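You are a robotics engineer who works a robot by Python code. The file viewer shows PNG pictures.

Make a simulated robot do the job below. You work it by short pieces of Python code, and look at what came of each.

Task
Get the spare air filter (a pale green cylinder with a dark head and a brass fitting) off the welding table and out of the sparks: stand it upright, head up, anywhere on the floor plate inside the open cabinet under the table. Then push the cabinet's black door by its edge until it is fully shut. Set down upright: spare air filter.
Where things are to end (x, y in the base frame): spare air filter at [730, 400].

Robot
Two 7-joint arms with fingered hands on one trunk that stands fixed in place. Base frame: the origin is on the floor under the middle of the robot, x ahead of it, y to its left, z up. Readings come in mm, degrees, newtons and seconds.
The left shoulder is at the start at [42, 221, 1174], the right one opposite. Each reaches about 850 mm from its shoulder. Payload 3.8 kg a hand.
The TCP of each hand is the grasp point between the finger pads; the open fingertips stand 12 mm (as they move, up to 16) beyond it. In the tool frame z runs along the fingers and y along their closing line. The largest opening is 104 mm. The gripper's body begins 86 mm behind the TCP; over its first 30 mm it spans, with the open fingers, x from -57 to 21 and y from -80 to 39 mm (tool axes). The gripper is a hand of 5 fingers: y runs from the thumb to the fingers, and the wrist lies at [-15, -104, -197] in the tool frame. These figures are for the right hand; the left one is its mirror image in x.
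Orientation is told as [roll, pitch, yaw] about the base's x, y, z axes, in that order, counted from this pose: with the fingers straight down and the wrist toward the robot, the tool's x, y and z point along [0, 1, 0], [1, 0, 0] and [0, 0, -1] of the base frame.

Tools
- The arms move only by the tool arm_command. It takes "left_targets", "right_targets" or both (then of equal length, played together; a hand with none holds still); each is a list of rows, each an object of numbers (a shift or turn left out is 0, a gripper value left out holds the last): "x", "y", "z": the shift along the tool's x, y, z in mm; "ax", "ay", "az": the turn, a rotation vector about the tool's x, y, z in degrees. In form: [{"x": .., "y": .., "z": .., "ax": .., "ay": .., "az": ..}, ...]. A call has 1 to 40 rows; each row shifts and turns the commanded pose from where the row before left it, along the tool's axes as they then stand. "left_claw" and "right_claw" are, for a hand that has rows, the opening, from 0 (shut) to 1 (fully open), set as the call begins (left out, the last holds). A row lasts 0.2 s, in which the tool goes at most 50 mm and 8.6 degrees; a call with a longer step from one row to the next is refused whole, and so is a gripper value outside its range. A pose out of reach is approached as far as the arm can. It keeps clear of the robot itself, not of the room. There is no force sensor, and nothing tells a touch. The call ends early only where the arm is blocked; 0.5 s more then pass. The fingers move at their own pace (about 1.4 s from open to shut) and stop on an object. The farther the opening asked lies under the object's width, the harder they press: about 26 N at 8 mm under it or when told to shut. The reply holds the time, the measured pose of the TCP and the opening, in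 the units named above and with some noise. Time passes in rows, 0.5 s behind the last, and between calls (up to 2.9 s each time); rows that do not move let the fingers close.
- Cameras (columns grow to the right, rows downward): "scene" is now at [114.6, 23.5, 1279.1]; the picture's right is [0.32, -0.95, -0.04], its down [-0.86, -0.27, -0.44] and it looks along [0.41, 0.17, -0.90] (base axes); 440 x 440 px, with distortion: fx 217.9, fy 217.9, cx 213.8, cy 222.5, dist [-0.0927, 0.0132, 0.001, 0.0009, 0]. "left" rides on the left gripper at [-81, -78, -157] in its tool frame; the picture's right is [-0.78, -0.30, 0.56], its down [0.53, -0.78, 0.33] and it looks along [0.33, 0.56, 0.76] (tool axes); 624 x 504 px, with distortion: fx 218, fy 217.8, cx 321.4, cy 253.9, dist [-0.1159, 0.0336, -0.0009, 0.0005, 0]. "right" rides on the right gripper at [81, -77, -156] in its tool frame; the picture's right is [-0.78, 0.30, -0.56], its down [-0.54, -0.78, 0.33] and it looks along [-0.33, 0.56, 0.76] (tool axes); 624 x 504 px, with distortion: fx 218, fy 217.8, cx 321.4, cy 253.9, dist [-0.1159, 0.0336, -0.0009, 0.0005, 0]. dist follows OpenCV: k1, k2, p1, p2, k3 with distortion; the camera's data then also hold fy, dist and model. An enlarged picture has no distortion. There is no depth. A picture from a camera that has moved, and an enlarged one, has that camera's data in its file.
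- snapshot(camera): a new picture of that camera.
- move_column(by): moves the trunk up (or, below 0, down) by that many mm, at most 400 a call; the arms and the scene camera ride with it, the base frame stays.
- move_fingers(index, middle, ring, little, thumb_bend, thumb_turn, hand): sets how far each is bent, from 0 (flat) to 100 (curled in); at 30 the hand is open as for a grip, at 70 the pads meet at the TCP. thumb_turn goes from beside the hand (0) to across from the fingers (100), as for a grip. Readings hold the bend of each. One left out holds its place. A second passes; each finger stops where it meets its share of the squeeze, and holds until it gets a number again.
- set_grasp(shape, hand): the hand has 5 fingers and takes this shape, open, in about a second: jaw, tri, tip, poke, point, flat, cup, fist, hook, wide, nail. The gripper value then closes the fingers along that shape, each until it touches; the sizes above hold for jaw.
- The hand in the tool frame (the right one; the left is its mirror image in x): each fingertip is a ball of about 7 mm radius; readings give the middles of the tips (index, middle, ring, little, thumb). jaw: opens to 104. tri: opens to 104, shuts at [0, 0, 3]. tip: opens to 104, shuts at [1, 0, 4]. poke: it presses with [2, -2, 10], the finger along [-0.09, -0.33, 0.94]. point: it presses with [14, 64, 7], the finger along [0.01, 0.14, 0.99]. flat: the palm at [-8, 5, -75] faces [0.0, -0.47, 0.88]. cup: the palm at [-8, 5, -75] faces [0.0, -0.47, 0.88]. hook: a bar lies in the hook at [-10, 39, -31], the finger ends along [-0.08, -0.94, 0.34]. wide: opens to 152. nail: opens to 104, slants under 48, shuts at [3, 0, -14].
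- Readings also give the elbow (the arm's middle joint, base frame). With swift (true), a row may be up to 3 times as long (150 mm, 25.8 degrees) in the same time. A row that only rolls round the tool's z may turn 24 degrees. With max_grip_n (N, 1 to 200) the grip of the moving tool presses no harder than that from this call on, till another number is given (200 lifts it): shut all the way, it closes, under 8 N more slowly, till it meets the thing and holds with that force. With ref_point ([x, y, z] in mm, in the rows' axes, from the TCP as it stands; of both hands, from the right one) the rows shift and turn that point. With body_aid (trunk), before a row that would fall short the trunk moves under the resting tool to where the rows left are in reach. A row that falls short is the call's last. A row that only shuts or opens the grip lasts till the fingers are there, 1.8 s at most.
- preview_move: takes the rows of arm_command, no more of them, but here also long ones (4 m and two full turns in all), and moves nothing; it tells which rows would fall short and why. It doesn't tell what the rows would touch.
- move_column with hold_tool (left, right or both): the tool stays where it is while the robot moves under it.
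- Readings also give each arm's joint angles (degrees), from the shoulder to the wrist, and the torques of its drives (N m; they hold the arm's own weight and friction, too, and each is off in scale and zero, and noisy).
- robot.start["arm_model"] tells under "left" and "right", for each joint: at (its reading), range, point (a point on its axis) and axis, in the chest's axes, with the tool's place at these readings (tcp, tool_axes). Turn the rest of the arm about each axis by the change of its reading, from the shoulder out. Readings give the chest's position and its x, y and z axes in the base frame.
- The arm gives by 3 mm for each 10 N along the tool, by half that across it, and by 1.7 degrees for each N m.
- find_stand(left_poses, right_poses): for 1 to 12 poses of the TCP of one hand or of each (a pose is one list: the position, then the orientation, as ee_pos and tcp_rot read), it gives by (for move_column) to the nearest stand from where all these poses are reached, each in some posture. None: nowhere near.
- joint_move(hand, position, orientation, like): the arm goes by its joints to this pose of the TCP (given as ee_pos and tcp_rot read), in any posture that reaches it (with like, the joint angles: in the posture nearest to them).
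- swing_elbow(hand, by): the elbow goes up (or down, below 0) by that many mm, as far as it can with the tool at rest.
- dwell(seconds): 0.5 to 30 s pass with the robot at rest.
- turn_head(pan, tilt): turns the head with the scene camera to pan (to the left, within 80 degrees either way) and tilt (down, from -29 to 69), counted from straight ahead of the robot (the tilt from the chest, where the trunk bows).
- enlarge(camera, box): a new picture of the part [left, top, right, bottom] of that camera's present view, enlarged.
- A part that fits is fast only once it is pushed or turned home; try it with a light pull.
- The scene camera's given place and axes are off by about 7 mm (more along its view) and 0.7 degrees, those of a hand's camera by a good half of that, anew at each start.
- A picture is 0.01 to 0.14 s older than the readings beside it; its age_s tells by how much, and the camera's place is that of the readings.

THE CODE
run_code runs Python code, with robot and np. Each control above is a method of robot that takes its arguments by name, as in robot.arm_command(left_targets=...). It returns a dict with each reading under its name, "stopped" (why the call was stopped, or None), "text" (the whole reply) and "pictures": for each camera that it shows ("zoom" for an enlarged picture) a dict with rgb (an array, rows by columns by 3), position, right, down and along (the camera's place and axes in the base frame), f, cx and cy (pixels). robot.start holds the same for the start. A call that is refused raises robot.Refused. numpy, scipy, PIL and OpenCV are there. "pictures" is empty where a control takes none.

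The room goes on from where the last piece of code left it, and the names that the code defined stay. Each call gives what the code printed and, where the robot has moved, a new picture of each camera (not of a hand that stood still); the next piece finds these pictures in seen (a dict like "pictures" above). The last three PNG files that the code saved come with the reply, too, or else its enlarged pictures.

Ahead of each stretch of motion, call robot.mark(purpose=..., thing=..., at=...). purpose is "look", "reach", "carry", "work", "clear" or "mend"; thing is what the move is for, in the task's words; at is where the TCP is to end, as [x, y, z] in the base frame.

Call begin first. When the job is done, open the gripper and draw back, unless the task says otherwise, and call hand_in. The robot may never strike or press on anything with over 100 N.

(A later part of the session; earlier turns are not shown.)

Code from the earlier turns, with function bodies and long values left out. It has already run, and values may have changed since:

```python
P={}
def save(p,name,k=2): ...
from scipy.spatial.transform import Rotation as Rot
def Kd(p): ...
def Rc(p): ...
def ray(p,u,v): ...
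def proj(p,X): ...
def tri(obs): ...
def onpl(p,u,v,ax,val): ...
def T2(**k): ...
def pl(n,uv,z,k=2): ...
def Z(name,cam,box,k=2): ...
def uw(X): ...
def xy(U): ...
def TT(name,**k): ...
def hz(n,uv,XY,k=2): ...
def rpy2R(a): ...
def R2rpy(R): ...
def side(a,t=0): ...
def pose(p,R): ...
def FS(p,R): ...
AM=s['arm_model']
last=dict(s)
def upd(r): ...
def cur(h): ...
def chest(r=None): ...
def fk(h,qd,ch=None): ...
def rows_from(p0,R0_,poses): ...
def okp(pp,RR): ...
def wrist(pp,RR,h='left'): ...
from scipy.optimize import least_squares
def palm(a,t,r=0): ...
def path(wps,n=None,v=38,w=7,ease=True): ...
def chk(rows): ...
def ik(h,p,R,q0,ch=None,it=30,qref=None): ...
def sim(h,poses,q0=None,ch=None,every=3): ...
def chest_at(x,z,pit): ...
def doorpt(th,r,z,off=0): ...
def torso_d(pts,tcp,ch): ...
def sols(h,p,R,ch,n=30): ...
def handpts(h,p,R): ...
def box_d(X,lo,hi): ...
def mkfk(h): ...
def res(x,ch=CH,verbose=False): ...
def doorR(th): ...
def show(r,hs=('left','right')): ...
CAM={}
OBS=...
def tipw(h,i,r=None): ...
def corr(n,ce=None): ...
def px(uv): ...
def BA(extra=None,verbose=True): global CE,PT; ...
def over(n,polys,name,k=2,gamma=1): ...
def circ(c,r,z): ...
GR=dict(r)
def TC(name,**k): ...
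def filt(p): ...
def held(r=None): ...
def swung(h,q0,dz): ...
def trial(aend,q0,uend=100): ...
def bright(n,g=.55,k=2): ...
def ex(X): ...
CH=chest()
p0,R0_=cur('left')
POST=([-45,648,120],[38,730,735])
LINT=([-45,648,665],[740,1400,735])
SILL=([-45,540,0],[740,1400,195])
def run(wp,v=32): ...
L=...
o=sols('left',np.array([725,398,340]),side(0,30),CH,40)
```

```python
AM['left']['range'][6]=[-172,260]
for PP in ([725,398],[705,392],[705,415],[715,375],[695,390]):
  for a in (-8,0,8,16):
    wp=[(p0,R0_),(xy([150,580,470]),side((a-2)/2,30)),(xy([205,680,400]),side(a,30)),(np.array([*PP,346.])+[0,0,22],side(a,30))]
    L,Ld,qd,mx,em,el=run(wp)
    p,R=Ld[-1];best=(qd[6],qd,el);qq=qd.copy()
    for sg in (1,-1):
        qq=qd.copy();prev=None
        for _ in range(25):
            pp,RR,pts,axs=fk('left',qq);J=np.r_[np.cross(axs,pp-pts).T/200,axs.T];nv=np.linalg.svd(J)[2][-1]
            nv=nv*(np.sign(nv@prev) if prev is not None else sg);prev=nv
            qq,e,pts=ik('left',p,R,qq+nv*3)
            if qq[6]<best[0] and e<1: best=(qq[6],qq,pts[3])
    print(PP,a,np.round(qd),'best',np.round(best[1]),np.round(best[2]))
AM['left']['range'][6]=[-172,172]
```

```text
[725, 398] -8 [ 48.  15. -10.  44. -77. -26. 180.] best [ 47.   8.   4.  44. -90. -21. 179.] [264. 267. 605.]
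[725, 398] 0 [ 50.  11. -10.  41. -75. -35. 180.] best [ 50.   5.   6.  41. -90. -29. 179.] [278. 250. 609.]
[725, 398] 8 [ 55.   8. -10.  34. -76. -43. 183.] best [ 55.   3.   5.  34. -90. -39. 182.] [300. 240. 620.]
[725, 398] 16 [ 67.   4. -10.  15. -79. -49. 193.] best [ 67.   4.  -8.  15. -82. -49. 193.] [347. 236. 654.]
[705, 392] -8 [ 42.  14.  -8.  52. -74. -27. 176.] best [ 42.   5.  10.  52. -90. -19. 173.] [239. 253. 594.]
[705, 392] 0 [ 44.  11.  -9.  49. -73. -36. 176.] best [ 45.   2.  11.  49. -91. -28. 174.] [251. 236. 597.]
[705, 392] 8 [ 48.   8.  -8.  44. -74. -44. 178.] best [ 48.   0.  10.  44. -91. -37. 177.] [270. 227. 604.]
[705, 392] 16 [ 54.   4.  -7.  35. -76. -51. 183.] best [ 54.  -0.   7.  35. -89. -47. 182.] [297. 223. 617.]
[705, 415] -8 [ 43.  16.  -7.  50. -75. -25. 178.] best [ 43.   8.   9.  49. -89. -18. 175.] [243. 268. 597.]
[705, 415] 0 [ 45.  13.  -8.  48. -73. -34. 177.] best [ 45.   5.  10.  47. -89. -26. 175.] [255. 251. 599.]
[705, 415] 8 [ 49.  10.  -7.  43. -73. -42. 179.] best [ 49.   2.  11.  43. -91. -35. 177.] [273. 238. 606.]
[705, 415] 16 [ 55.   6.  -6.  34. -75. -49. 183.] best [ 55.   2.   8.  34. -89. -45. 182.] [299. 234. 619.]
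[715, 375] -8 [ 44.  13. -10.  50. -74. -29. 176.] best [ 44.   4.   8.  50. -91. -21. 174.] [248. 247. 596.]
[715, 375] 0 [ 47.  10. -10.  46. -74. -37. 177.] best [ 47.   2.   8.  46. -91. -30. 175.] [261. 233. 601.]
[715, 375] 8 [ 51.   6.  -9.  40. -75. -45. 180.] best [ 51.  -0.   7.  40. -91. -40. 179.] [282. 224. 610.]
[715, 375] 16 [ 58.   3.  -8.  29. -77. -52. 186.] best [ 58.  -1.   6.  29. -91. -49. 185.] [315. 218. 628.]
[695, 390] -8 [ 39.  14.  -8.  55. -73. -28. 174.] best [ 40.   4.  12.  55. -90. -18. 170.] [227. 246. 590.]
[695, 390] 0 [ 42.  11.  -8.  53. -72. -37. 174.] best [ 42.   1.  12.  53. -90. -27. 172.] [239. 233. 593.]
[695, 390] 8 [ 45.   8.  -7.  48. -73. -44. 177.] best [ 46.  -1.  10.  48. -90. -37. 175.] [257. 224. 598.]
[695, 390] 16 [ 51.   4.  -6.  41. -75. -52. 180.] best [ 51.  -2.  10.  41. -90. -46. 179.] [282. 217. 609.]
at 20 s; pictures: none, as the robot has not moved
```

```python
AM['left']['range'][6]=[-172,260]
def minj7(p,R,q0=[44,6,3,50,-85,-25,174]):
    qd=ik('left',p,R,q0)[0];best=(qd[6],qd)
    for sg in (1,-1):
        qq=qd.copy();prev=None
        for _ in range(14):
            pp,RR,pts,axs=fk('left',qq);J=np.r_[np.cross(axs,pp-pts).T/200,axs.T];nv=np.linalg.svd(J)[2][-1]
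            nv=nv*(np.sign(nv@prev) if prev is not None else sg);prev=nv
            qq,e,pts=ik('left',p,R,qq+nv*3)
            if qq[6]<best[0] and e<1: best=(qq[6],qq)
    return best
for az in range(0,360,45):
    Rt=Rot.from_rotvec(np.radians(2)*np.array([-np.sin(np.radians(az)),np.cos(np.radians(az)),0])).as_matrix()
    print('top leans toward az',az,round(minj7(np.array([710,394,340.]),Rt@side(-5,30))[0],1))
print(round(minj7(np.array([710,394,340.]),side(-5,30))[0],1))
AM['left']['range'][6]=[-172,172]
Z('g4','scene',[195,175,285,265]);over('g4',held(),'g4.png',gamma=.6)
Z('g3','left',[250,210,470,410]);over('g3',held(),'g3.png',gamma=.6)
```

```text
top leans toward az 0 163.0
top leans toward az 45 162.9
top leans toward az 90 169.1
top leans toward az 135 176.9
top leans toward az 180 181.1
top leans toward az 225 180.2
top leans toward az 270 175.2
top leans toward az 315 168.4
172.5
at 20 s; pictures: g4.png, g3.png
```

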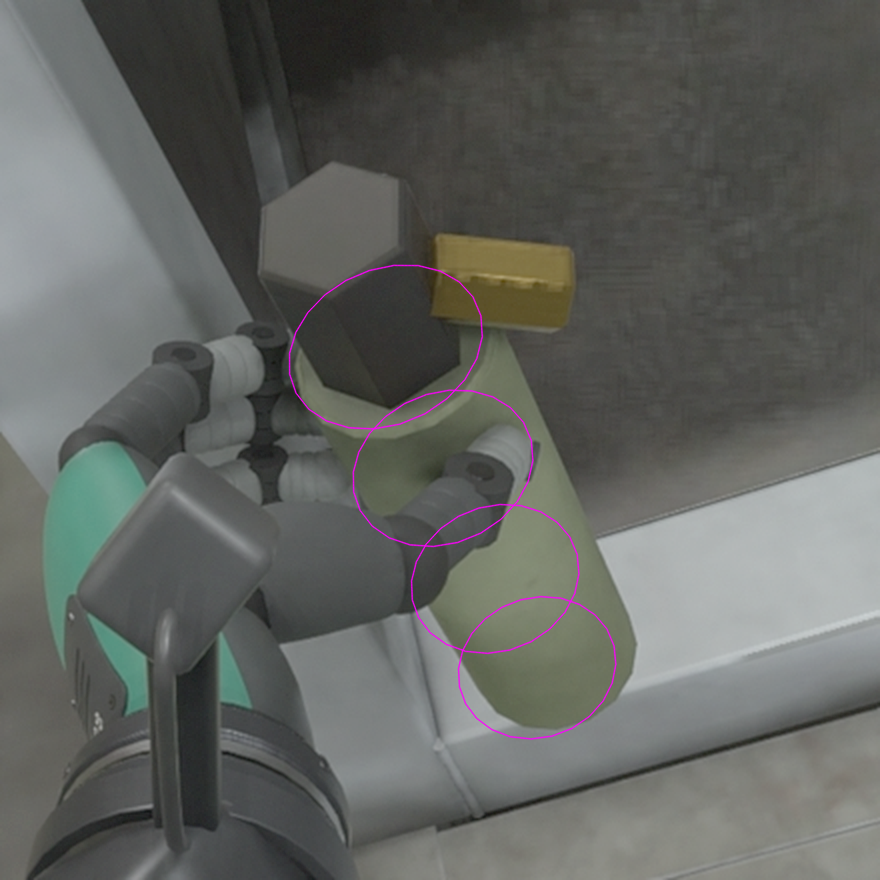

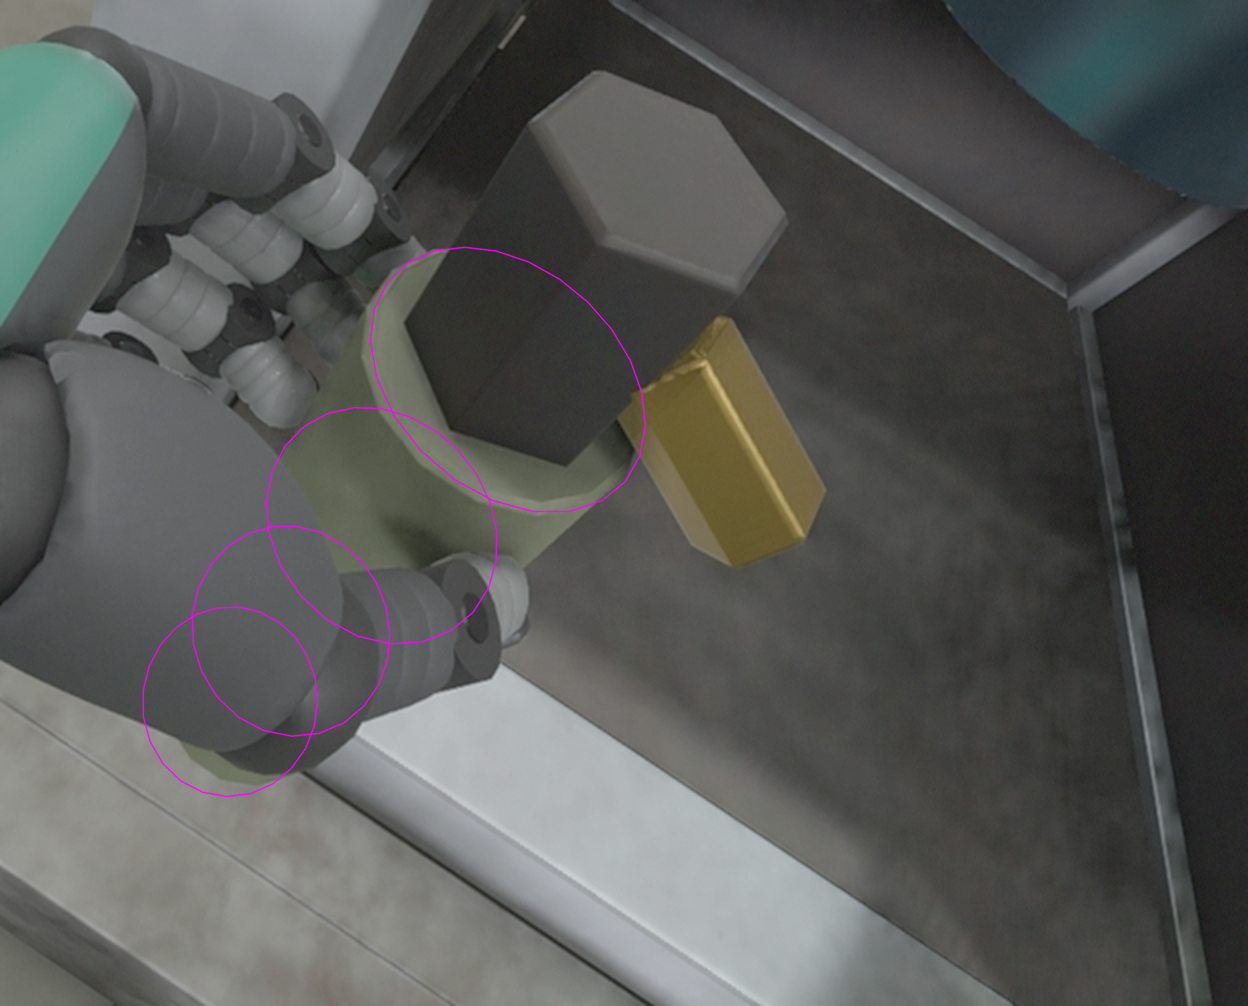

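```python
def fitf(views,x0):
    def geom(x):
        R=Rot.from_rotvec(np.radians([x[3],x[4],0])).as_matrix()@Rot.from_euler('z',x[5],degrees=True).as_matrix();return x[:3],R
    def f(x):
        c,R=geom(x);r=[];rh,hh,H,rc=x[6:10]
        for n,V in views.items():
            p=corr(n)
            for k,uv in V['hex'].items():
                i='ABCDEF'.index(k[0]);a=np.radians(110-60*i);X=c+R@[rh*np.cos(a),rh*np.sin(a),-hh if len(k)>1 else 0]
                o,d=ray(p,*px(uv));r+=list(np.cross(X-o,d))
            for uv in V['bot']:
                o,d=ray(p,*px(uv));o=R.T@(o-c);d=R.T@d;X=o+d*(-H-o[2])/d[2];r.append((np.hypot(*X[:2])-rc)*1.5)
            for uv in V['side']:
                o,d=ray(p,*px(uv));nn=np.cross(d,R[:,2]);r.append(abs((o-c)@nn)/np.linalg.norm(nn)-rc)
        return np.r_[r,(rh-19.5)/.5,(hh-48)/.5,(H-222)/2,(rc-25)/.5]
    o=least_squares(f,x0);c,R=geom(o.x);print('top',c,'foot',c-R[:,2]*o.x[8],'lean deg toward x,y',np.degrees(R[:2,2]),'dims',o.x[6:],'rms',np.sqrt(np.mean(o.fun**2)));return o.x
V1=dict(g1=dict(hex=dict(A=(600,73),B=(717,120),C=(783,222),D=(733,288),E=(600,235),F=(530,125),E2=(445,425),D2=(558,464),F2=(400,318)),bot=[(190,768),(235,783),(280,768)],side=[(350,335),(287,430),(590,503),(492,583)]),
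        f1=dict(hex=dict(A=(275,153),B=(335,135),C=(385,140),D=(387,168),E=(322,185),F=(268,180),E2=(360,337),F2=(308,330),D2=(422,316)),bot=[(430,803),(480,812),(540,793)],side=[(300,380),(410,765),(462,340),(560,745)]))
xa=fitf(V1,[506,750,1025,0,0,0,19.5,48,222,25])
V2=dict(g3=dict(hex=dict(A=(600,70),B=(718,116),C=(787,217),D=(740,293),E=(603,242),F=(528,124),E2=(450,428),D2=(566,466),F2=(405,321)),bot=[(215,776),(255,786)],side=[(350,350),(283,452),(590,513),(528,567)]),
        g4=dict(hex=dict(A=(262,208),B=(335,162),C=(402,178),D=(402,255),E=(332,293),F=(260,268),E2=(392,407),F2=(325,385),D2=(460,368)),bot=[(510,723),(560,729),(610,705)],side=[(335,450),(450,660),(505,340),(625,612)]))
xb=fitf(V2,[465,328,620,0,0,-17,19.5,48,222,25]);print(cur('left')[0],GR['left_ee_pos'])
```

```text
top [ 510.   754.9 1022. ] foot [510.4 755.6 798.9] lean deg toward x,y [-0.1 -0.2] dims [ 19.7  48.  223.   25.4] rms 0.41371710439844495
top [467.5 330.5 613.1] foot [473.6 329.1 387.8] lean deg toward x,y [-1.6  0.3] dims [ 19.6  48.  225.3  25.7] rms 0.7898539595865381
[460.8 328.  546.6] [502.1, 750.2, 952.5]
at 20 s; pictures: none, as the robot has not moved
```

```python
RP=side(-2,32);PP=np.array([718,398,346.])
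wp=[(p0,R0_),(xy([155,580,470]),side(-2,31)),(xy([210,680,402]),RP),(PP+[0,0,18],RP)]
L=path(wp,v=32);Ld=L+[(PP+[0,0,z],RP) for z in (10,4,0,-4,-8)]
t=robot.preview_move(left_targets=rows_from(p0,R0_,Ld))['text'];print(t)
def lhand(p,R):
    Q=[[a,b,c] for a in(-24,58) for b,c in((60,-20),(62,-50),(55,-80),(39,-100),(30,-129),(40,10),(-45,10),(-68,-60),(-80,-116))]+[[-81+a,-78+b,-157+c] for a in(-25,25) for b in(-25,25) for c in(-25,25)]+[[15+a,-104+b,-197+c] for a in(-55,55) for b in(-40,40) for c in(-40,40)]
    return p+np.array(Q)@R.T
cl=[[round(box_d(np.vstack([filt(p-[0,0,8]),lhand(p,R)]),*B)) for B in (POST,LINT,SILL)] for p,R in L];print(cl)
if 'every row is in reach' in t and min(c[0] for c in cl)>25:
    robot.mark(purpose='carry',thing='spare air filter',at=[float(v) for v in PP])
    r=robot.arm_command(left_targets=rows_from(p0,R0_,L));show(r,['left']);print(r['left_fingertips'],L[-1][0])
    Z('g4','scene',[215,130,325,240]);bright('g4');Z('g3','left',[250,210,470,410]);bright('g3')
```

```text
every row is in reach
left fingertips at the last pose, as now bent (base frame): [[726.0, 426.0, 340.0], [717.0, 426.0, 327.0], [705.0, 420.0, 315.0], [687.0, 423.0, 308.0], [720.0, 368.0, 336.0]]
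[[53, 88, 185], [59, 101, 166], [66, 118, 142], [68, 133, 120], [66, 141, 101], [59, 128, 84], [56, 117, 69], [59, 110, 55], [60, 102, 42], [61, 100, 31], [64, 105, 21], [65, 112, 15], [65, 115, 12]]
t 23.1 stopped None
left [719.4, 401.7, 363.9] [-58.5, 0.1, 88.1] w 37.0 q [43.8, 13.6, -7.6, 55.7, -61.3, -34.9, 162.7] elb [243.0, 285.8, 603.0] tq [13.47, 4.27, 2.26, 7.97, -0.87, 0.04, 0.08]
chest [118.3, -0.4, 893.1] [[0.8606, -0.0001, -0.5092], [0.0, 1.0, -0.0003], [0.5092, 0.0002, 0.8606]] [-2.0, 454.0]
[[-4.8, 28.2, 3.6], [10.7, 27.4, 4.0], [26.3, 21.1, 0.4], [42.7, 23.0, -11.8], [0.6, -31.3, 2.8]] [718. 398. 364.]
at 23 s; pictures: scene, left, g4.png, g3.png
```

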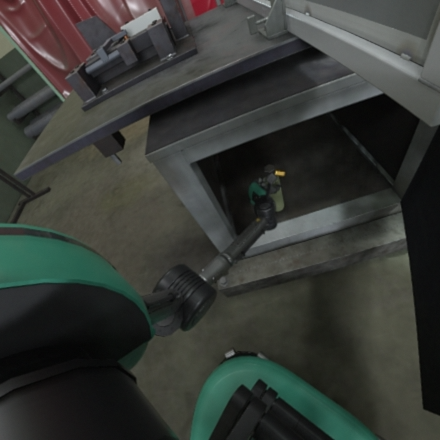

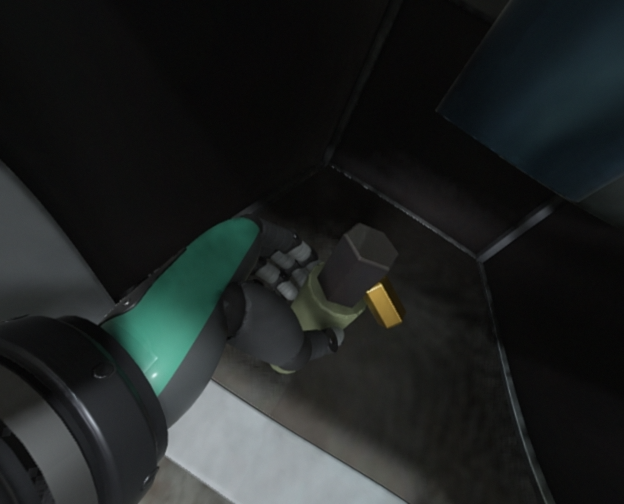

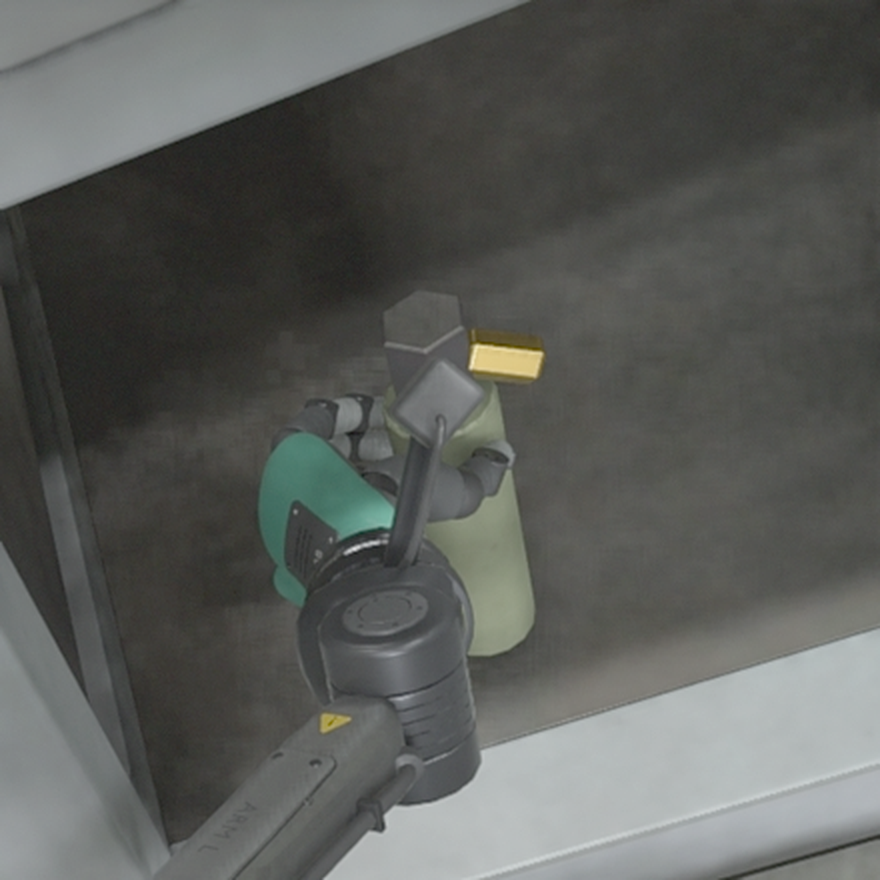

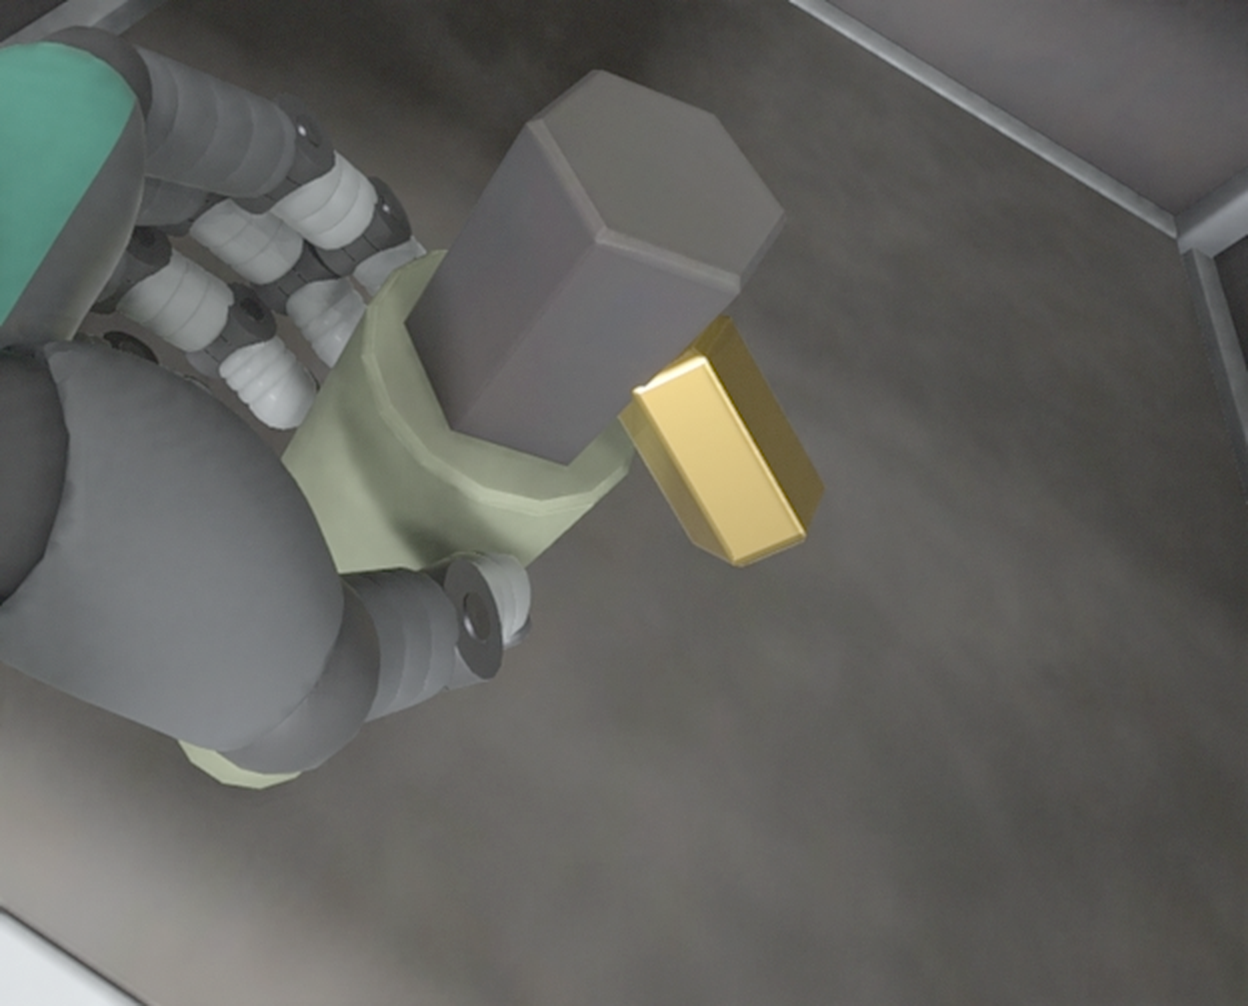

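```python
def wrows(h,steps):
    R=cur(h)[1];return [dict(zip('xyz',map(float,R.T@np.array(d,float)))) for d in steps]
A0=P['g3']['rgb'].copy();B0=P['g4']['rgb'].copy()
r=robot.arm_command(left_targets=wrows('left',[[0,0,-d] for d in (6,5,4,3,2)]));show(r,['left']);print(r['left_fingertips'])
Z('g4','scene',[215,130,325,240]);bright('g4');Z('g3','left',[250,210,470,410]);bright('g3')
```

```text
t 24.4 stopped None
left [719.9, 399.0, 349.9] [-58.9, -0.2, 88.2] w 37.4 q [46.2, 13.1, -9.1, 49.4, -67.3, -34.1, 170.1] elb [256.0, 282.2, 607.3] tq [6.9, 2.21, 1.04, 1.87, 0.26, 0.25, -0.19]
chest [116.6, -0.2, 892.7] [[0.862, 0.0004, -0.5068], [0.0, 1.0, 0.0009], [0.5068, -0.0008, 0.862]] [-2.0, 454.0]
[[-6.2, 27.8, 4.2], [10.8, 26.5, 4.4], [26.3, 21.1, 0.4], [42.7, 23.0, -11.8], [-2.0, -31.3, 2.6]]
at 24 s; pictures: scene, left, g4.png, g3.png
```

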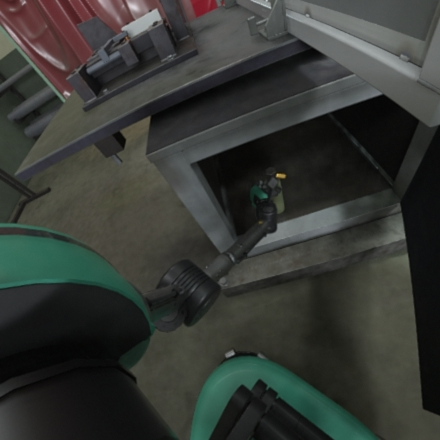

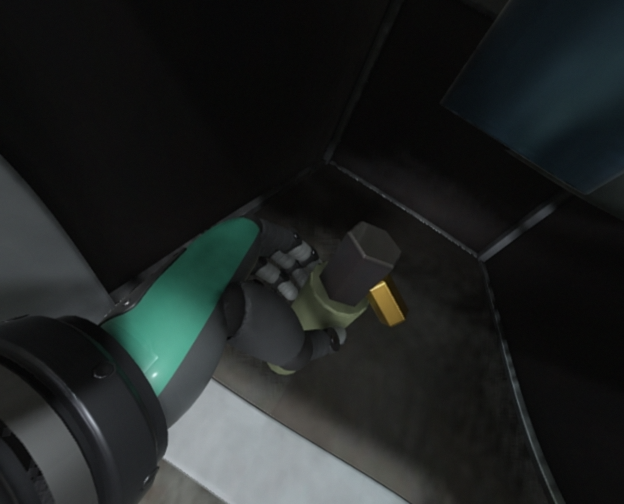

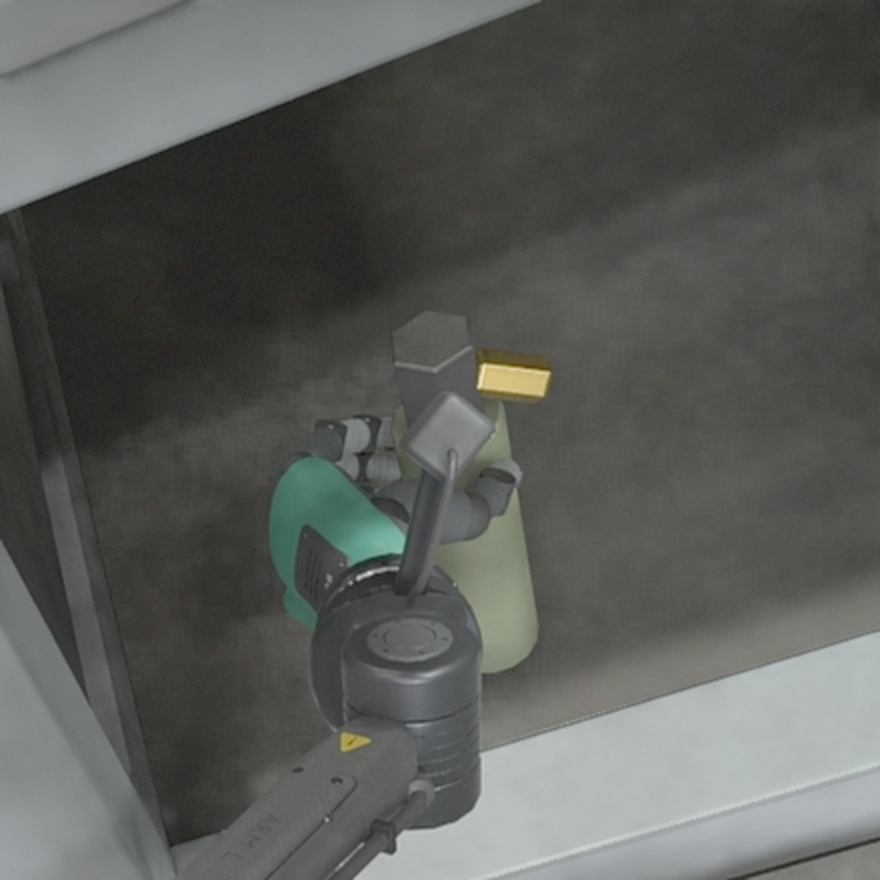

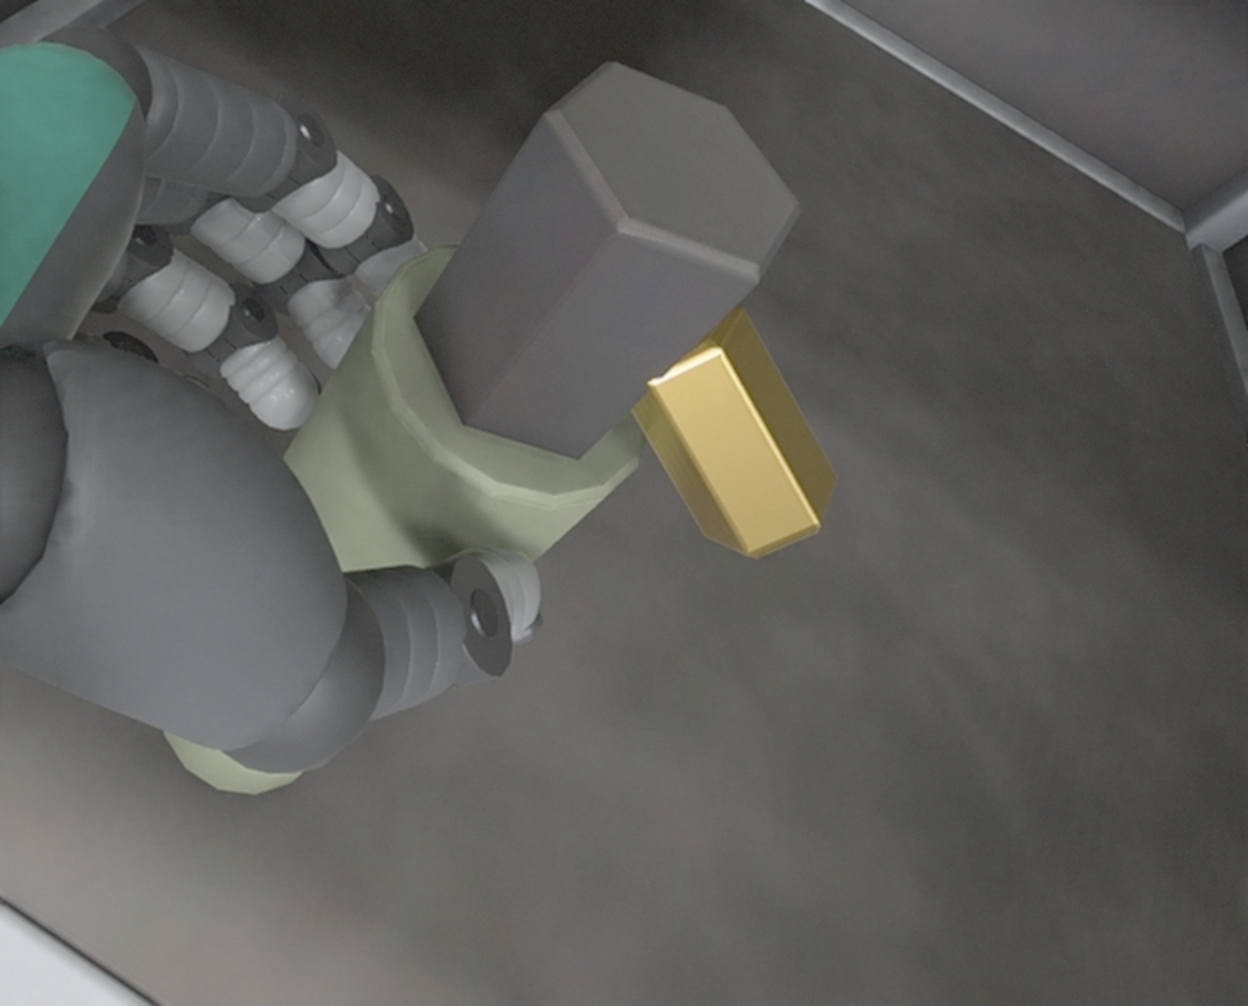

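```python
V3=dict(g3=dict(hex=dict(A=(612,62),B=(730,107),C=(800,208),D=(757,277),E=(622,228),F=(546,113),E2=(465,422),D2=(580,459),F2=(414,316)),bot=[(190,768),(220,790),(255,793)],side=[(365,325),(288,452),(603,502),(540,558)]),
        g4=dict(hex=dict(A=(392,337),B=(428,312),C=(466,317),D=(471,346),E=(436,372),F=(393,363)),bot=[(490,672),(520,662)],side=[(505,420),(536,610)]))
xc=fitf(V3,[728,400,418,0,0,-17,19.5,48,222,25])
p0,R0_=cur('left')
wp=[(p0,R0_),(p0-75*R0_[:,2]+[0,-3,0],R0_),(xy([190,610,450]),side(0,32)),(xy([60,500,520]),side(10,32)),(xy([-130,470,560]),side(25,32))]
L=path(wp);sim('left',L,every=3)
print([[round(box_d(lhand(p,R),*B)) for B in (POST,LINT,SILL)] for p,R in L])
print(robot.preview_move(left_targets=rows_from(p0,R0_,L))['text'])
```

```text
top [727.8 399.5 421.7] foot [729.6 398.5 193.8] lean deg toward x,y [-0.5  0.3] dims [ 19.1  47.5 227.9  25.4] rms 0.8355096934706663
0 [708. 399. 357.] q [ 42.  13.  -8.  56. -64. -35. 166.] e0.0 elb [237. 285. 600.] wr [528. 300. 446.]
3 [630. 379. 407.] q [ 21.  14.  -4.  89. -52. -44. 150.] e0.0 elb [135. 291. 589.] wr [451. 278. 496.]
6 [563. 297. 452.] q [  8.   8. -10. 110. -58. -56. 146.] e0.0 elb [ 69. 256. 593.] wr [388. 192. 543.]
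9 [460. 303. 497.] q [-11.   7. -10. 129. -65. -62. 149.] e0.0 elb [-20. 252. 637.] wr [298. 180. 589.]
12 [359. 323. 531.] q [-33.   7. -11. 142. -74. -65. 161.] e0.0 elb [-95. 252. 716.] wr [213. 181. 623.]
15 [271. 391. 554.] q [-54.  -4.   2. 144. -75. -52. 172.] e47.7 elb [-136.  201.  816.] wr [130. 228. 624.]
17 [240. 424. 560.] q [-56. -19.  12. 144. -72. -37. 172.] e51.7 elb [-124.  129.  829.] wr [106. 253. 629.]
[[57, 123, 107], [40, 109, 122], [20, 91, 140], [20, 85, 157], [41, 99, 172], [66, 114, 187], [73, 129, 202], [74, 143, 217], [72, 150, 233], [78, 152, 248], [94, 158, 262], [111, 165, 275], [127, 172, 287], [137, 176, 298], [145, 178, 311], [160, 187, 324], [176, 199, 329], [177, 199, 332]]
left hand would fall short: row 14, 15, 16, 17 (row 14: joint 4 at its end (1 is at the shoulder); short by 17.0 mm and 1.0 degrees; the last pose is in reach with the trunk moved by 50.0 mm; with body_aid the robot looks for a place from which the rows are in reach)
left fingertips at the last pose, as now bent (base frame): [[236.0, 454.0, 562.0], [228.0, 449.0, 548.0], [219.0, 439.0, 537.0], [202.0, 433.0, 530.0], [258.0, 399.0, 559.0]]
at 24 s; pictures: scene
```

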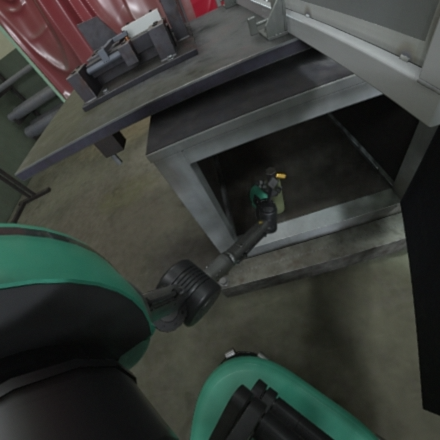

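```python
Z('d2','right',[200,170,360,390]);CAM['d2']='r';bright('d2',.45)
Z('d3','scene',[340,170,440,440]);CAM['d3']='s';bright('d3',.5)
bright('d1',.45)
```

```text
at 24 s; pictures: d2.png, d3.png, d1.png
```

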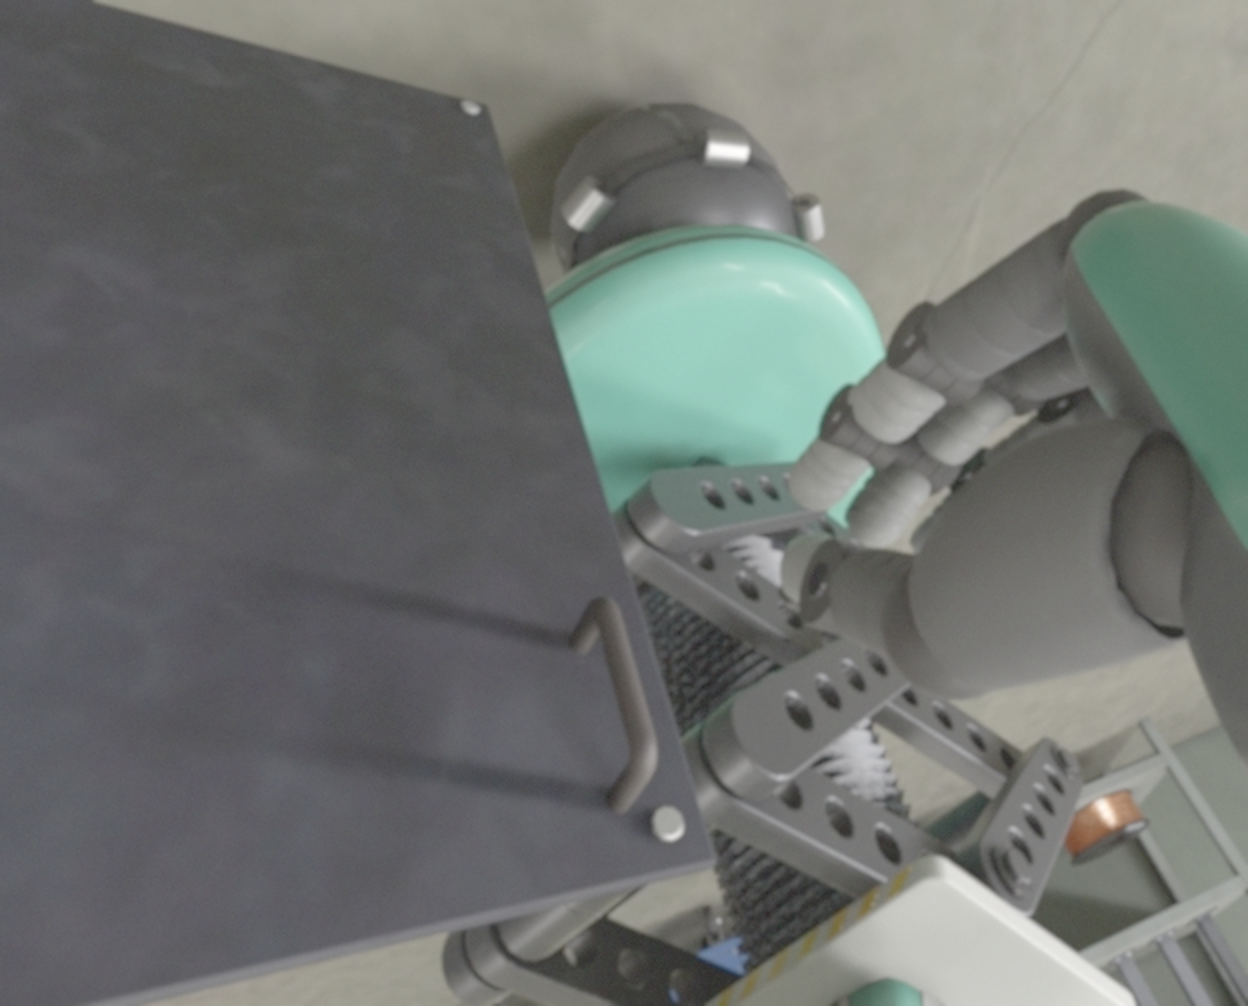

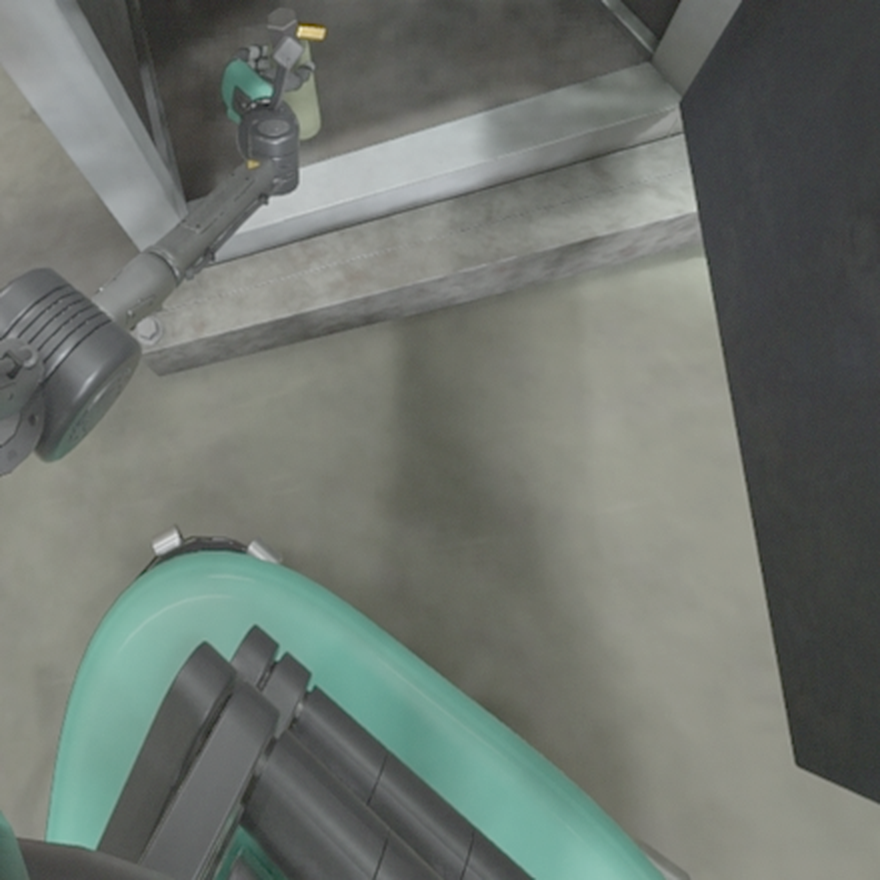

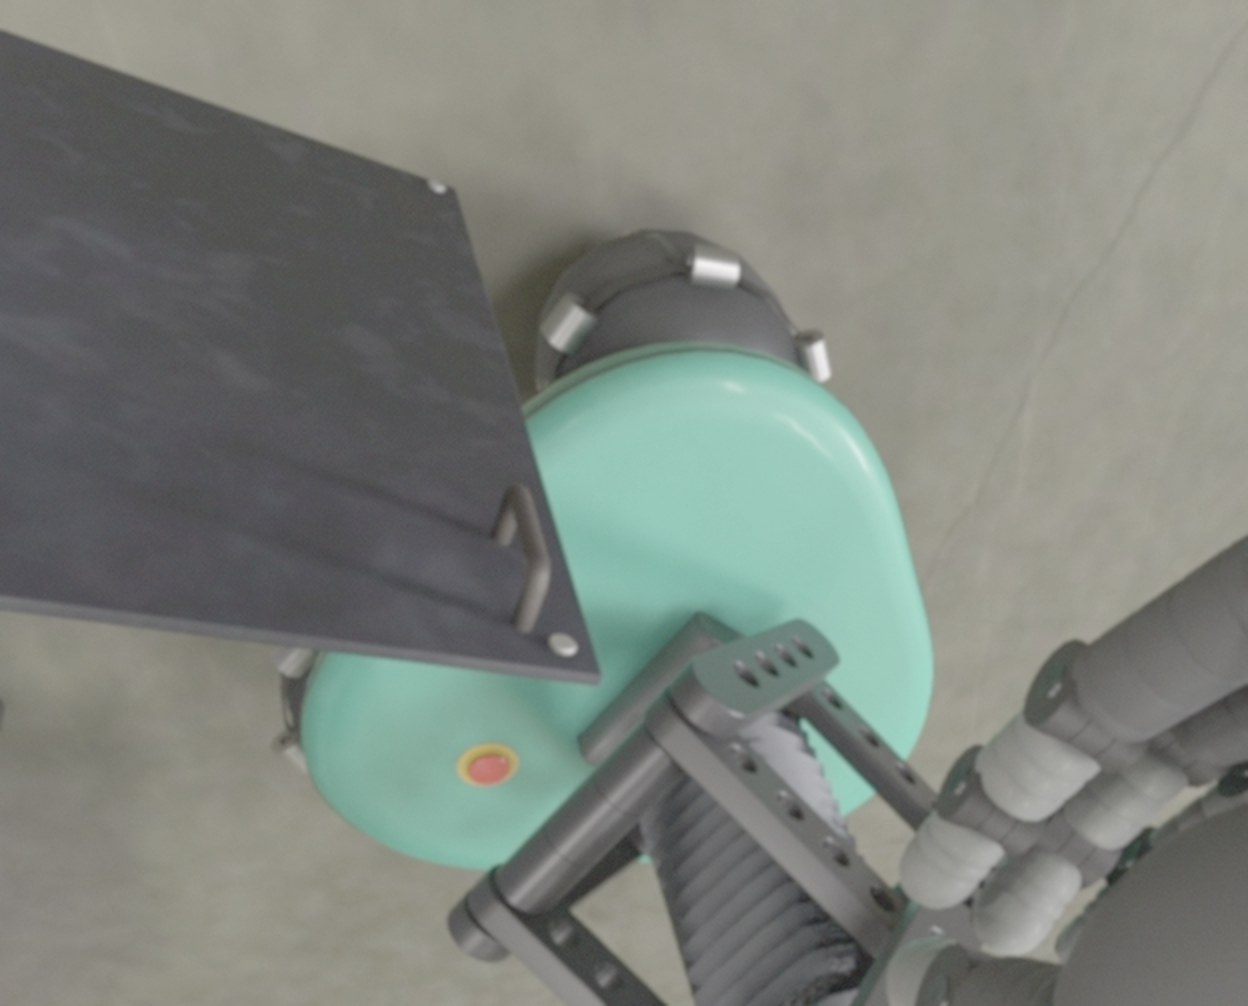

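```python
dto=TC('top outer',d1=(596,668),d2=(713,856));dbo=TC('bot outer',d1=(455,188),d2=(487,105));TC('bot inner',d3=(796,764),z9=(438,781))
TC('top inner',d1=(598,683),d2=(715,866))
TC('handle low',d1=(503,540),d2=(581,645));TC('handle up',d1=(525,625),d2=(620,802));TC('handle bend low',d1=(519,494),d2=(603,607));TC('screw',d1=(562,644),d2=(668,824))
for z in (350,450,560):
    print(z,[onpl(corr('d3'),*px(uv),2,z) for uv in ((205,642),(258,626),(280,715),(310,688),(480,830))])
print('knee upper',[onpl(corr('d2'),*px((735,750)),1,y) for y in (-100,-120,-140)],'lower',[onpl(corr('d2'),*px((655,505)),1,y) for y in (-100,-120,-140)])
print('plate',[onpl(corr('d2'),*px((935,857)),1,y) for y in (-100,-130,-160)])
print('base',[onpl(corr('d3'),*px(uv),2,230) for uv in ((250,555),(400,650),(600,820))])
```

```text
top outer xyz [ 339.3 -219.1  665.9] uwz [394.8  85.  665.9] err [1. 1.]
bot outer xyz [ 332.2 -213.2  191.1] uwz [385.6  84.1 191.1] err [0.6 0.6]
bot inner xyz [ 337.1 -218.4  194.7] uwz [392.8  83.9 194.7] err [0.4 0.4]
top inner xyz [ 334.7 -214.5  666.8] uwz [388.4  85.  666.8] err [1.3 1.3]
handle low xyz [ 359.1 -208.3  587.8] uwz [401.2 106.7 587.8] err [0.3 0.3]
handle up xyz [ 359.7 -209.2  643.7] uwz [402.3 106.4 643.7] err [0.1 0.1]
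handle bend low xyz [ 366.7 -229.1  588.3] uwz [421.3  97.3 588.3] err [0.2 0.2]
screw xyz [ 348.9 -214.7  653.5] uwz [398.5  94.9 653.5] err [0.6 0.6]
350 [array([144.3, 159. , 350. ]), array([180.4, 129.9, 350. ]), array([143.5,  89.6, 350. ]), array([171.8,  79.7, 350. ]), array([176.6, -38.5, 350. ])]
450 [array([164.4, 143.6, 450. ]), array([194.7, 119.2, 450. ]), array([163.7,  85.4, 450. ]), array([187.5,  77. , 450. ]), array([191.5, -22.1, 450. ])]
560 [array([186.6, 126.7, 560. ]), array([210.5, 107.4, 560. ]), array([186. ,  80.7, 560. ]), array([204.8,  74.1, 560. ]), array([208. ,  -4.1, 560. ])]
knee upper [array([ 152.3, -100. ,  551.8]), array([ 178.9, -120. ,  564.8]), array([ 205.6, -140. ,  577.9])] lower [array([ 149. , -100. ,  371.8]), array([ 175.8, -120. ,  396.4]), array([ 202.7, -140. ,  420.9])]
plate [array([  -9.1, -100. ,  616. ]), array([  46.2, -130. ,  629.4]), array([ 101.6, -160. ,  642.9])]
base [array([209. , 178.5, 230. ]), array([226.8,  33.7, 230. ]), array([ 219.8, -119. ,  230. ])]
at 24 s; pictures: none, as the robot has not moved
```

```python
HG=np.array([660,651.])
TH0=np.degrees(np.arctan2(HG[1]-85,HG[0]-389));print('door angle',TH0,'len',np.hypot(HG[1]-85,HG[0]-389))
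ZC=528;RC=598
def doorR(th): return palm(np.interp(th,[0,30,70],[60,92,116]),np.interp(th,[0,70],[-3,18]),-150)
OFF=6+11   # door thickness + fingertips beyond the TCP
def dpose(th,extra=0): return doorpt(th,RC,ZC,OFF+extra),doorR(th)
pr,Rr0=cur('right')
pre=dpose(TH0,35)
app=path([(pr,Rr0),pre],v=30)
arc=[dpose(t) for t in np.linspace(TH0,-1,30)]
sim('right',app+arc,every=4)
print(robot.preview_move(right_targets=rows_from(pr,Rr0,app+arc))['text'])
wp=[(p0,R0_),(xy([222,735,368]),side(-2,32)),(xy([195,620,405]),side(-4,32)),(xy([50,535,425]),side(-8,33)),(xy([-140,505,440]),side(-8,36))]
L=path(wp);sim('left',L,every=3)
print([[round(box_d(lhand(p,R),*B)) for B in (POST,LINT,SILL)] for p,R in L])
tips=np.array([[-6.4,58,3.4],[11.4,59,3.7],[27.5,59.6,0],[43,57,-19],[0,-59,2]])
print([round(np.linalg.norm((p+tips@R.T)[:,:2]-[729,399],axis=1).min()-32) for p,R in L[:6]])
print(robot.preview_move(left_targets=rows_from(p0,R0_,L))['text'])
```

```text
door angle 64.41496635945946 len 627.5324692794788
0 [ 413. -335.  648.] q [ 71.  90. -48. 108. -65. 103. -73.] e0.1 elb [ 179. -514.  870.] wr [ 497. -441.  826.]
4 [ 392. -283.  571.] q [ 64.  85. -55. 109. -66.  91. -75.] e0.0 elb [ 192. -510.  841.] wr [ 486. -408.  731.]
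8 [ 369. -221.  528.] q [ 60.  79. -59. 112. -69.  83. -71.] e0.0 elb [ 204. -503.  810.] wr [ 467. -355.  677.]
12 [ 342. -131.  528.] q [ 58.  75. -61. 123. -72.  72. -56.] e0.0 elb [ 210. -496.  788.] wr [ 429. -280.  670.]
16 [330. -38. 528.] q [ 57.  63. -65. 127. -82.  64. -39.] e0.0 elb [ 232. -470.  740.] wr [ 404. -201.  662.]
20 [332.  56. 528.] q [ 58.  48. -69. 125. -94.  58. -23.] e0.0 elb [ 260. -420.  685.] wr [ 391. -119.  653.]
24 [349. 149. 528.] q [  59.   32.  -72.  117. -106.   54.  -11.] e0.0 elb [ 284. -350.  645.] wr [389. -38. 644.]
28 [381. 238. 528.] q [  58.   16.  -74.  105. -119.   48.    1.] e0.0 elb [ 293. -273.  621.] wr [388.  42. 635.]
32 [426. 320. 528.] q [  58.   -0.  -73.   88. -130.   41.    8.] e0.0 elb [ 294. -191.  618.] wr [399. 121. 626.]
36 [483. 395. 528.] q [  60.  -18.  -70.   62. -137.   31.   11.] e0.0 elb [ 294. -103.  645.] wr [421. 199. 617.]
37 [499. 412. 528.] q [  64.  -23.  -70.   53. -133.   27.    8.] e3.1 elb [301. -82. 662.] wr [433. 216. 614.]
right hand would fall short: row 31, 32, 33, 34, 35, 36, 37, 38 (row 31: the arm would meet the other arm; short by 25.0 mm and 2.0 degrees; another posture of the arm reaches the last pose; with body_aid the robot looks for a place from which the rows are in reach)
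right fingertips at the last pose, as now bent (base frame): [[502.0, 415.0, 516.0], [489.0, 422.0, 525.0], [474.0, 427.0, 532.0], [455.0, 423.0, 536.0], [505.0, 411.0, 536.0]]
0 [711. 391. 354.] q [ 43.  13.  -8.  54. -65. -35. 167.] e0.0 elb [243. 280. 601.] wr [532. 292. 443.]
3 [636. 329. 385.] q [ 24.  10.  -8.  84. -59. -45. 154.] e0.0 elb [146. 267. 583.] wr [456. 234. 477.]
6 [543. 303. 411.] q [  5.  11.  -9. 105. -61. -47. 153.] e0.0 elb [ 52. 274. 602.] wr [360. 214. 503.]
9 [437. 334. 423.] q [-18.  17.  -3. 118. -65. -42. 163.] e0.0 elb [-38. 306. 665.] wr [252. 252. 517.]
12 [344. 381. 432.] q [-33.  -2.  15. 122. -81. -17. 172.] e2.2 elb [-99. 221. 719.] wr [160. 301. 531.]
15 [267. 447. 439.] q [-52.  23.  17. 119. -90. -31. 172.] e126.5 elb [-109.  341.  810.] wr [ 83. 373. 545.]
16 [258. 456. 440.] q [-55.  26.  17. 118. -90. -34. 172.] e140.0 elb [-104.  358.  823.] wr [ 74. 383. 548.]
[[65, 126, 104], [63, 117, 112], [59, 111, 124], [66, 117, 136], [67, 133, 147], [68, 145, 155], [61, 157, 161], [56, 170, 166], [51, 183, 170], [58, 195, 173], [71, 204, 177], [82, 208, 180], [90, 215, 186], [98, 223, 197], [115, 230, 213], [132, 238, 223], [141, 242, 229]]
[19, 12, 25, 53, 85, 116]
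left hand would fall short: row 14, 15, 16, 17 (row 14: the arm would meet the robot's body; short by 9.0 mm and 0.0 degrees; another posture of the arm reaches the last pose; with body_aid the robot looks for a place from which the rows are in reach)
left fingertips at the last pose, as now bent (base frame): [[269.0, 484.0, 442.0], [258.0, 483.0, 428.0], [245.0, 480.0, 417.0], [226.0, 485.0, 412.0], [257.0, 426.0, 439.0]]
at 24 s; pictures: scene
```

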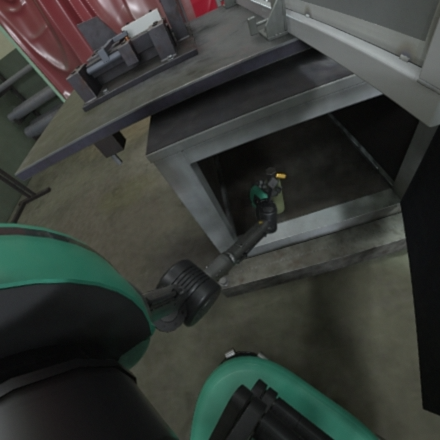

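```python
def rollF(R,d): return R@Rot.from_rotvec(np.radians(d)*np.array([0,.6,.8])).as_matrix()
wp=[(p0,R0_),(xy([213,738,372]),side(-2,32)),(xy([195,620,405]),side(-2,32)),(xy([50,520,425]),rollF(side(0,34),22)),(xy([-150,490,440]),rollF(side(8,36),55))]
L=path(wp,v=36);sim('left',L,every=3)
print([[round(box_d(lhand(p,R),*B)) for B in (POST,LINT,SILL)] for p,R in L])
print([round(np.linalg.norm((p+tips@R.T)[:,:2]-[729,399],axis=1).min()-32) for p,R in L[:6]])
ZC=532;pre=dpose(TH0,35)
app=path([(pr,Rr0),pre],n=len(L))
Lr=rows_from(p0,R0_,L);Rr=rows_from(pr,Rr0,app);print(chk(Lr),chk(Rr))
print(robot.preview_move(left_targets=Lr,right_targets=Rr)['text'])
def door_d(X,th):
    t=np.radians(th);U=np.array([uw(x) for x in X]);d=U[:,:2]-HG
    return np.c_[d@[-np.cos(t),-np.sin(t)],d@[np.sin(t),-np.cos(t)]-6,U[:,2]]
print([door_d([p],TH0)[0].round() for p,R in app[::3]])
```

```text
0 [710. 394. 355.] q [ 43.  13.  -8.  55. -65. -35. 166.] e0.0 elb [241. 282. 600.] wr [531. 295. 444.]
3 [636. 338. 387.] q [ 24.  10.  -7.  84. -58. -45. 153.] e0.0 elb [146. 270. 584.] wr [457. 240. 479.]
6 [550. 302. 409.] q [  7.  10. -10. 104. -61. -51. 149.] e0.0 elb [ 63. 266. 597.] wr [373. 203. 504.]
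9 [445. 321. 421.] q [-13.  16.  -8. 119. -63. -54. 143.] e0.0 elb [-21. 298. 648.] wr [276. 220. 527.]
12 [351. 356. 430.] q [-31.  22.  -3. 128. -65. -55. 140.] e0.0 elb [-74. 329. 719.] wr [195. 248. 549.]
15 [268. 422. 438.] q [-49.  27.   7. 130. -66. -54. 138.] e0.0 elb [-97. 359. 798.] wr [131. 302. 567.]
17 [240. 453. 440.] q [-55.  29.  11. 129. -66. -53. 138.] e0.0 elb [-99. 366. 822.] wr [110. 327. 571.]
[[63, 125, 105], [57, 114, 115], [50, 106, 127], [60, 113, 138], [65, 130, 147], [71, 143, 155], [63, 156, 159], [60, 171, 163], [64, 188, 169], [65, 189, 177], [79, 192, 185], [92, 194, 195], [101, 195, 204], [108, 196, 212], [115, 199, 227], [127, 205, 239], [139, 211, 243], [146, 215, 246]]
[21, 19, 31, 53, 83, 113]
(18, np.float64(37.94075753768125), np.float64(5.399170726679917)) (18, np.float64(9.482046792017938), np.float64(0.7237977677751801))
every row is in reach
left fingertips at the last pose, as now bent (base frame): [[259.0, 474.0, 448.0], [244.0, 482.0, 444.0], [228.0, 485.0, 443.0], [211.0, 493.0, 452.0], [229.0, 429.0, 425.0]]
right fingertips at the last pose, as now bent (base frame): [[380.0, -253.0, 521.0], [366.0, -257.0, 529.0], [352.0, -263.0, 537.0], [343.0, -279.0, 546.0], [383.0, -247.0, 541.0]]
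[array([594., 136., 652.]), array([595., 121., 631.]), array([596., 103., 609.]), array([596.,  86., 586.]), array([597.,  69., 563.]), array([598.,  52., 540.])]
at 24 s; pictures: scene
```

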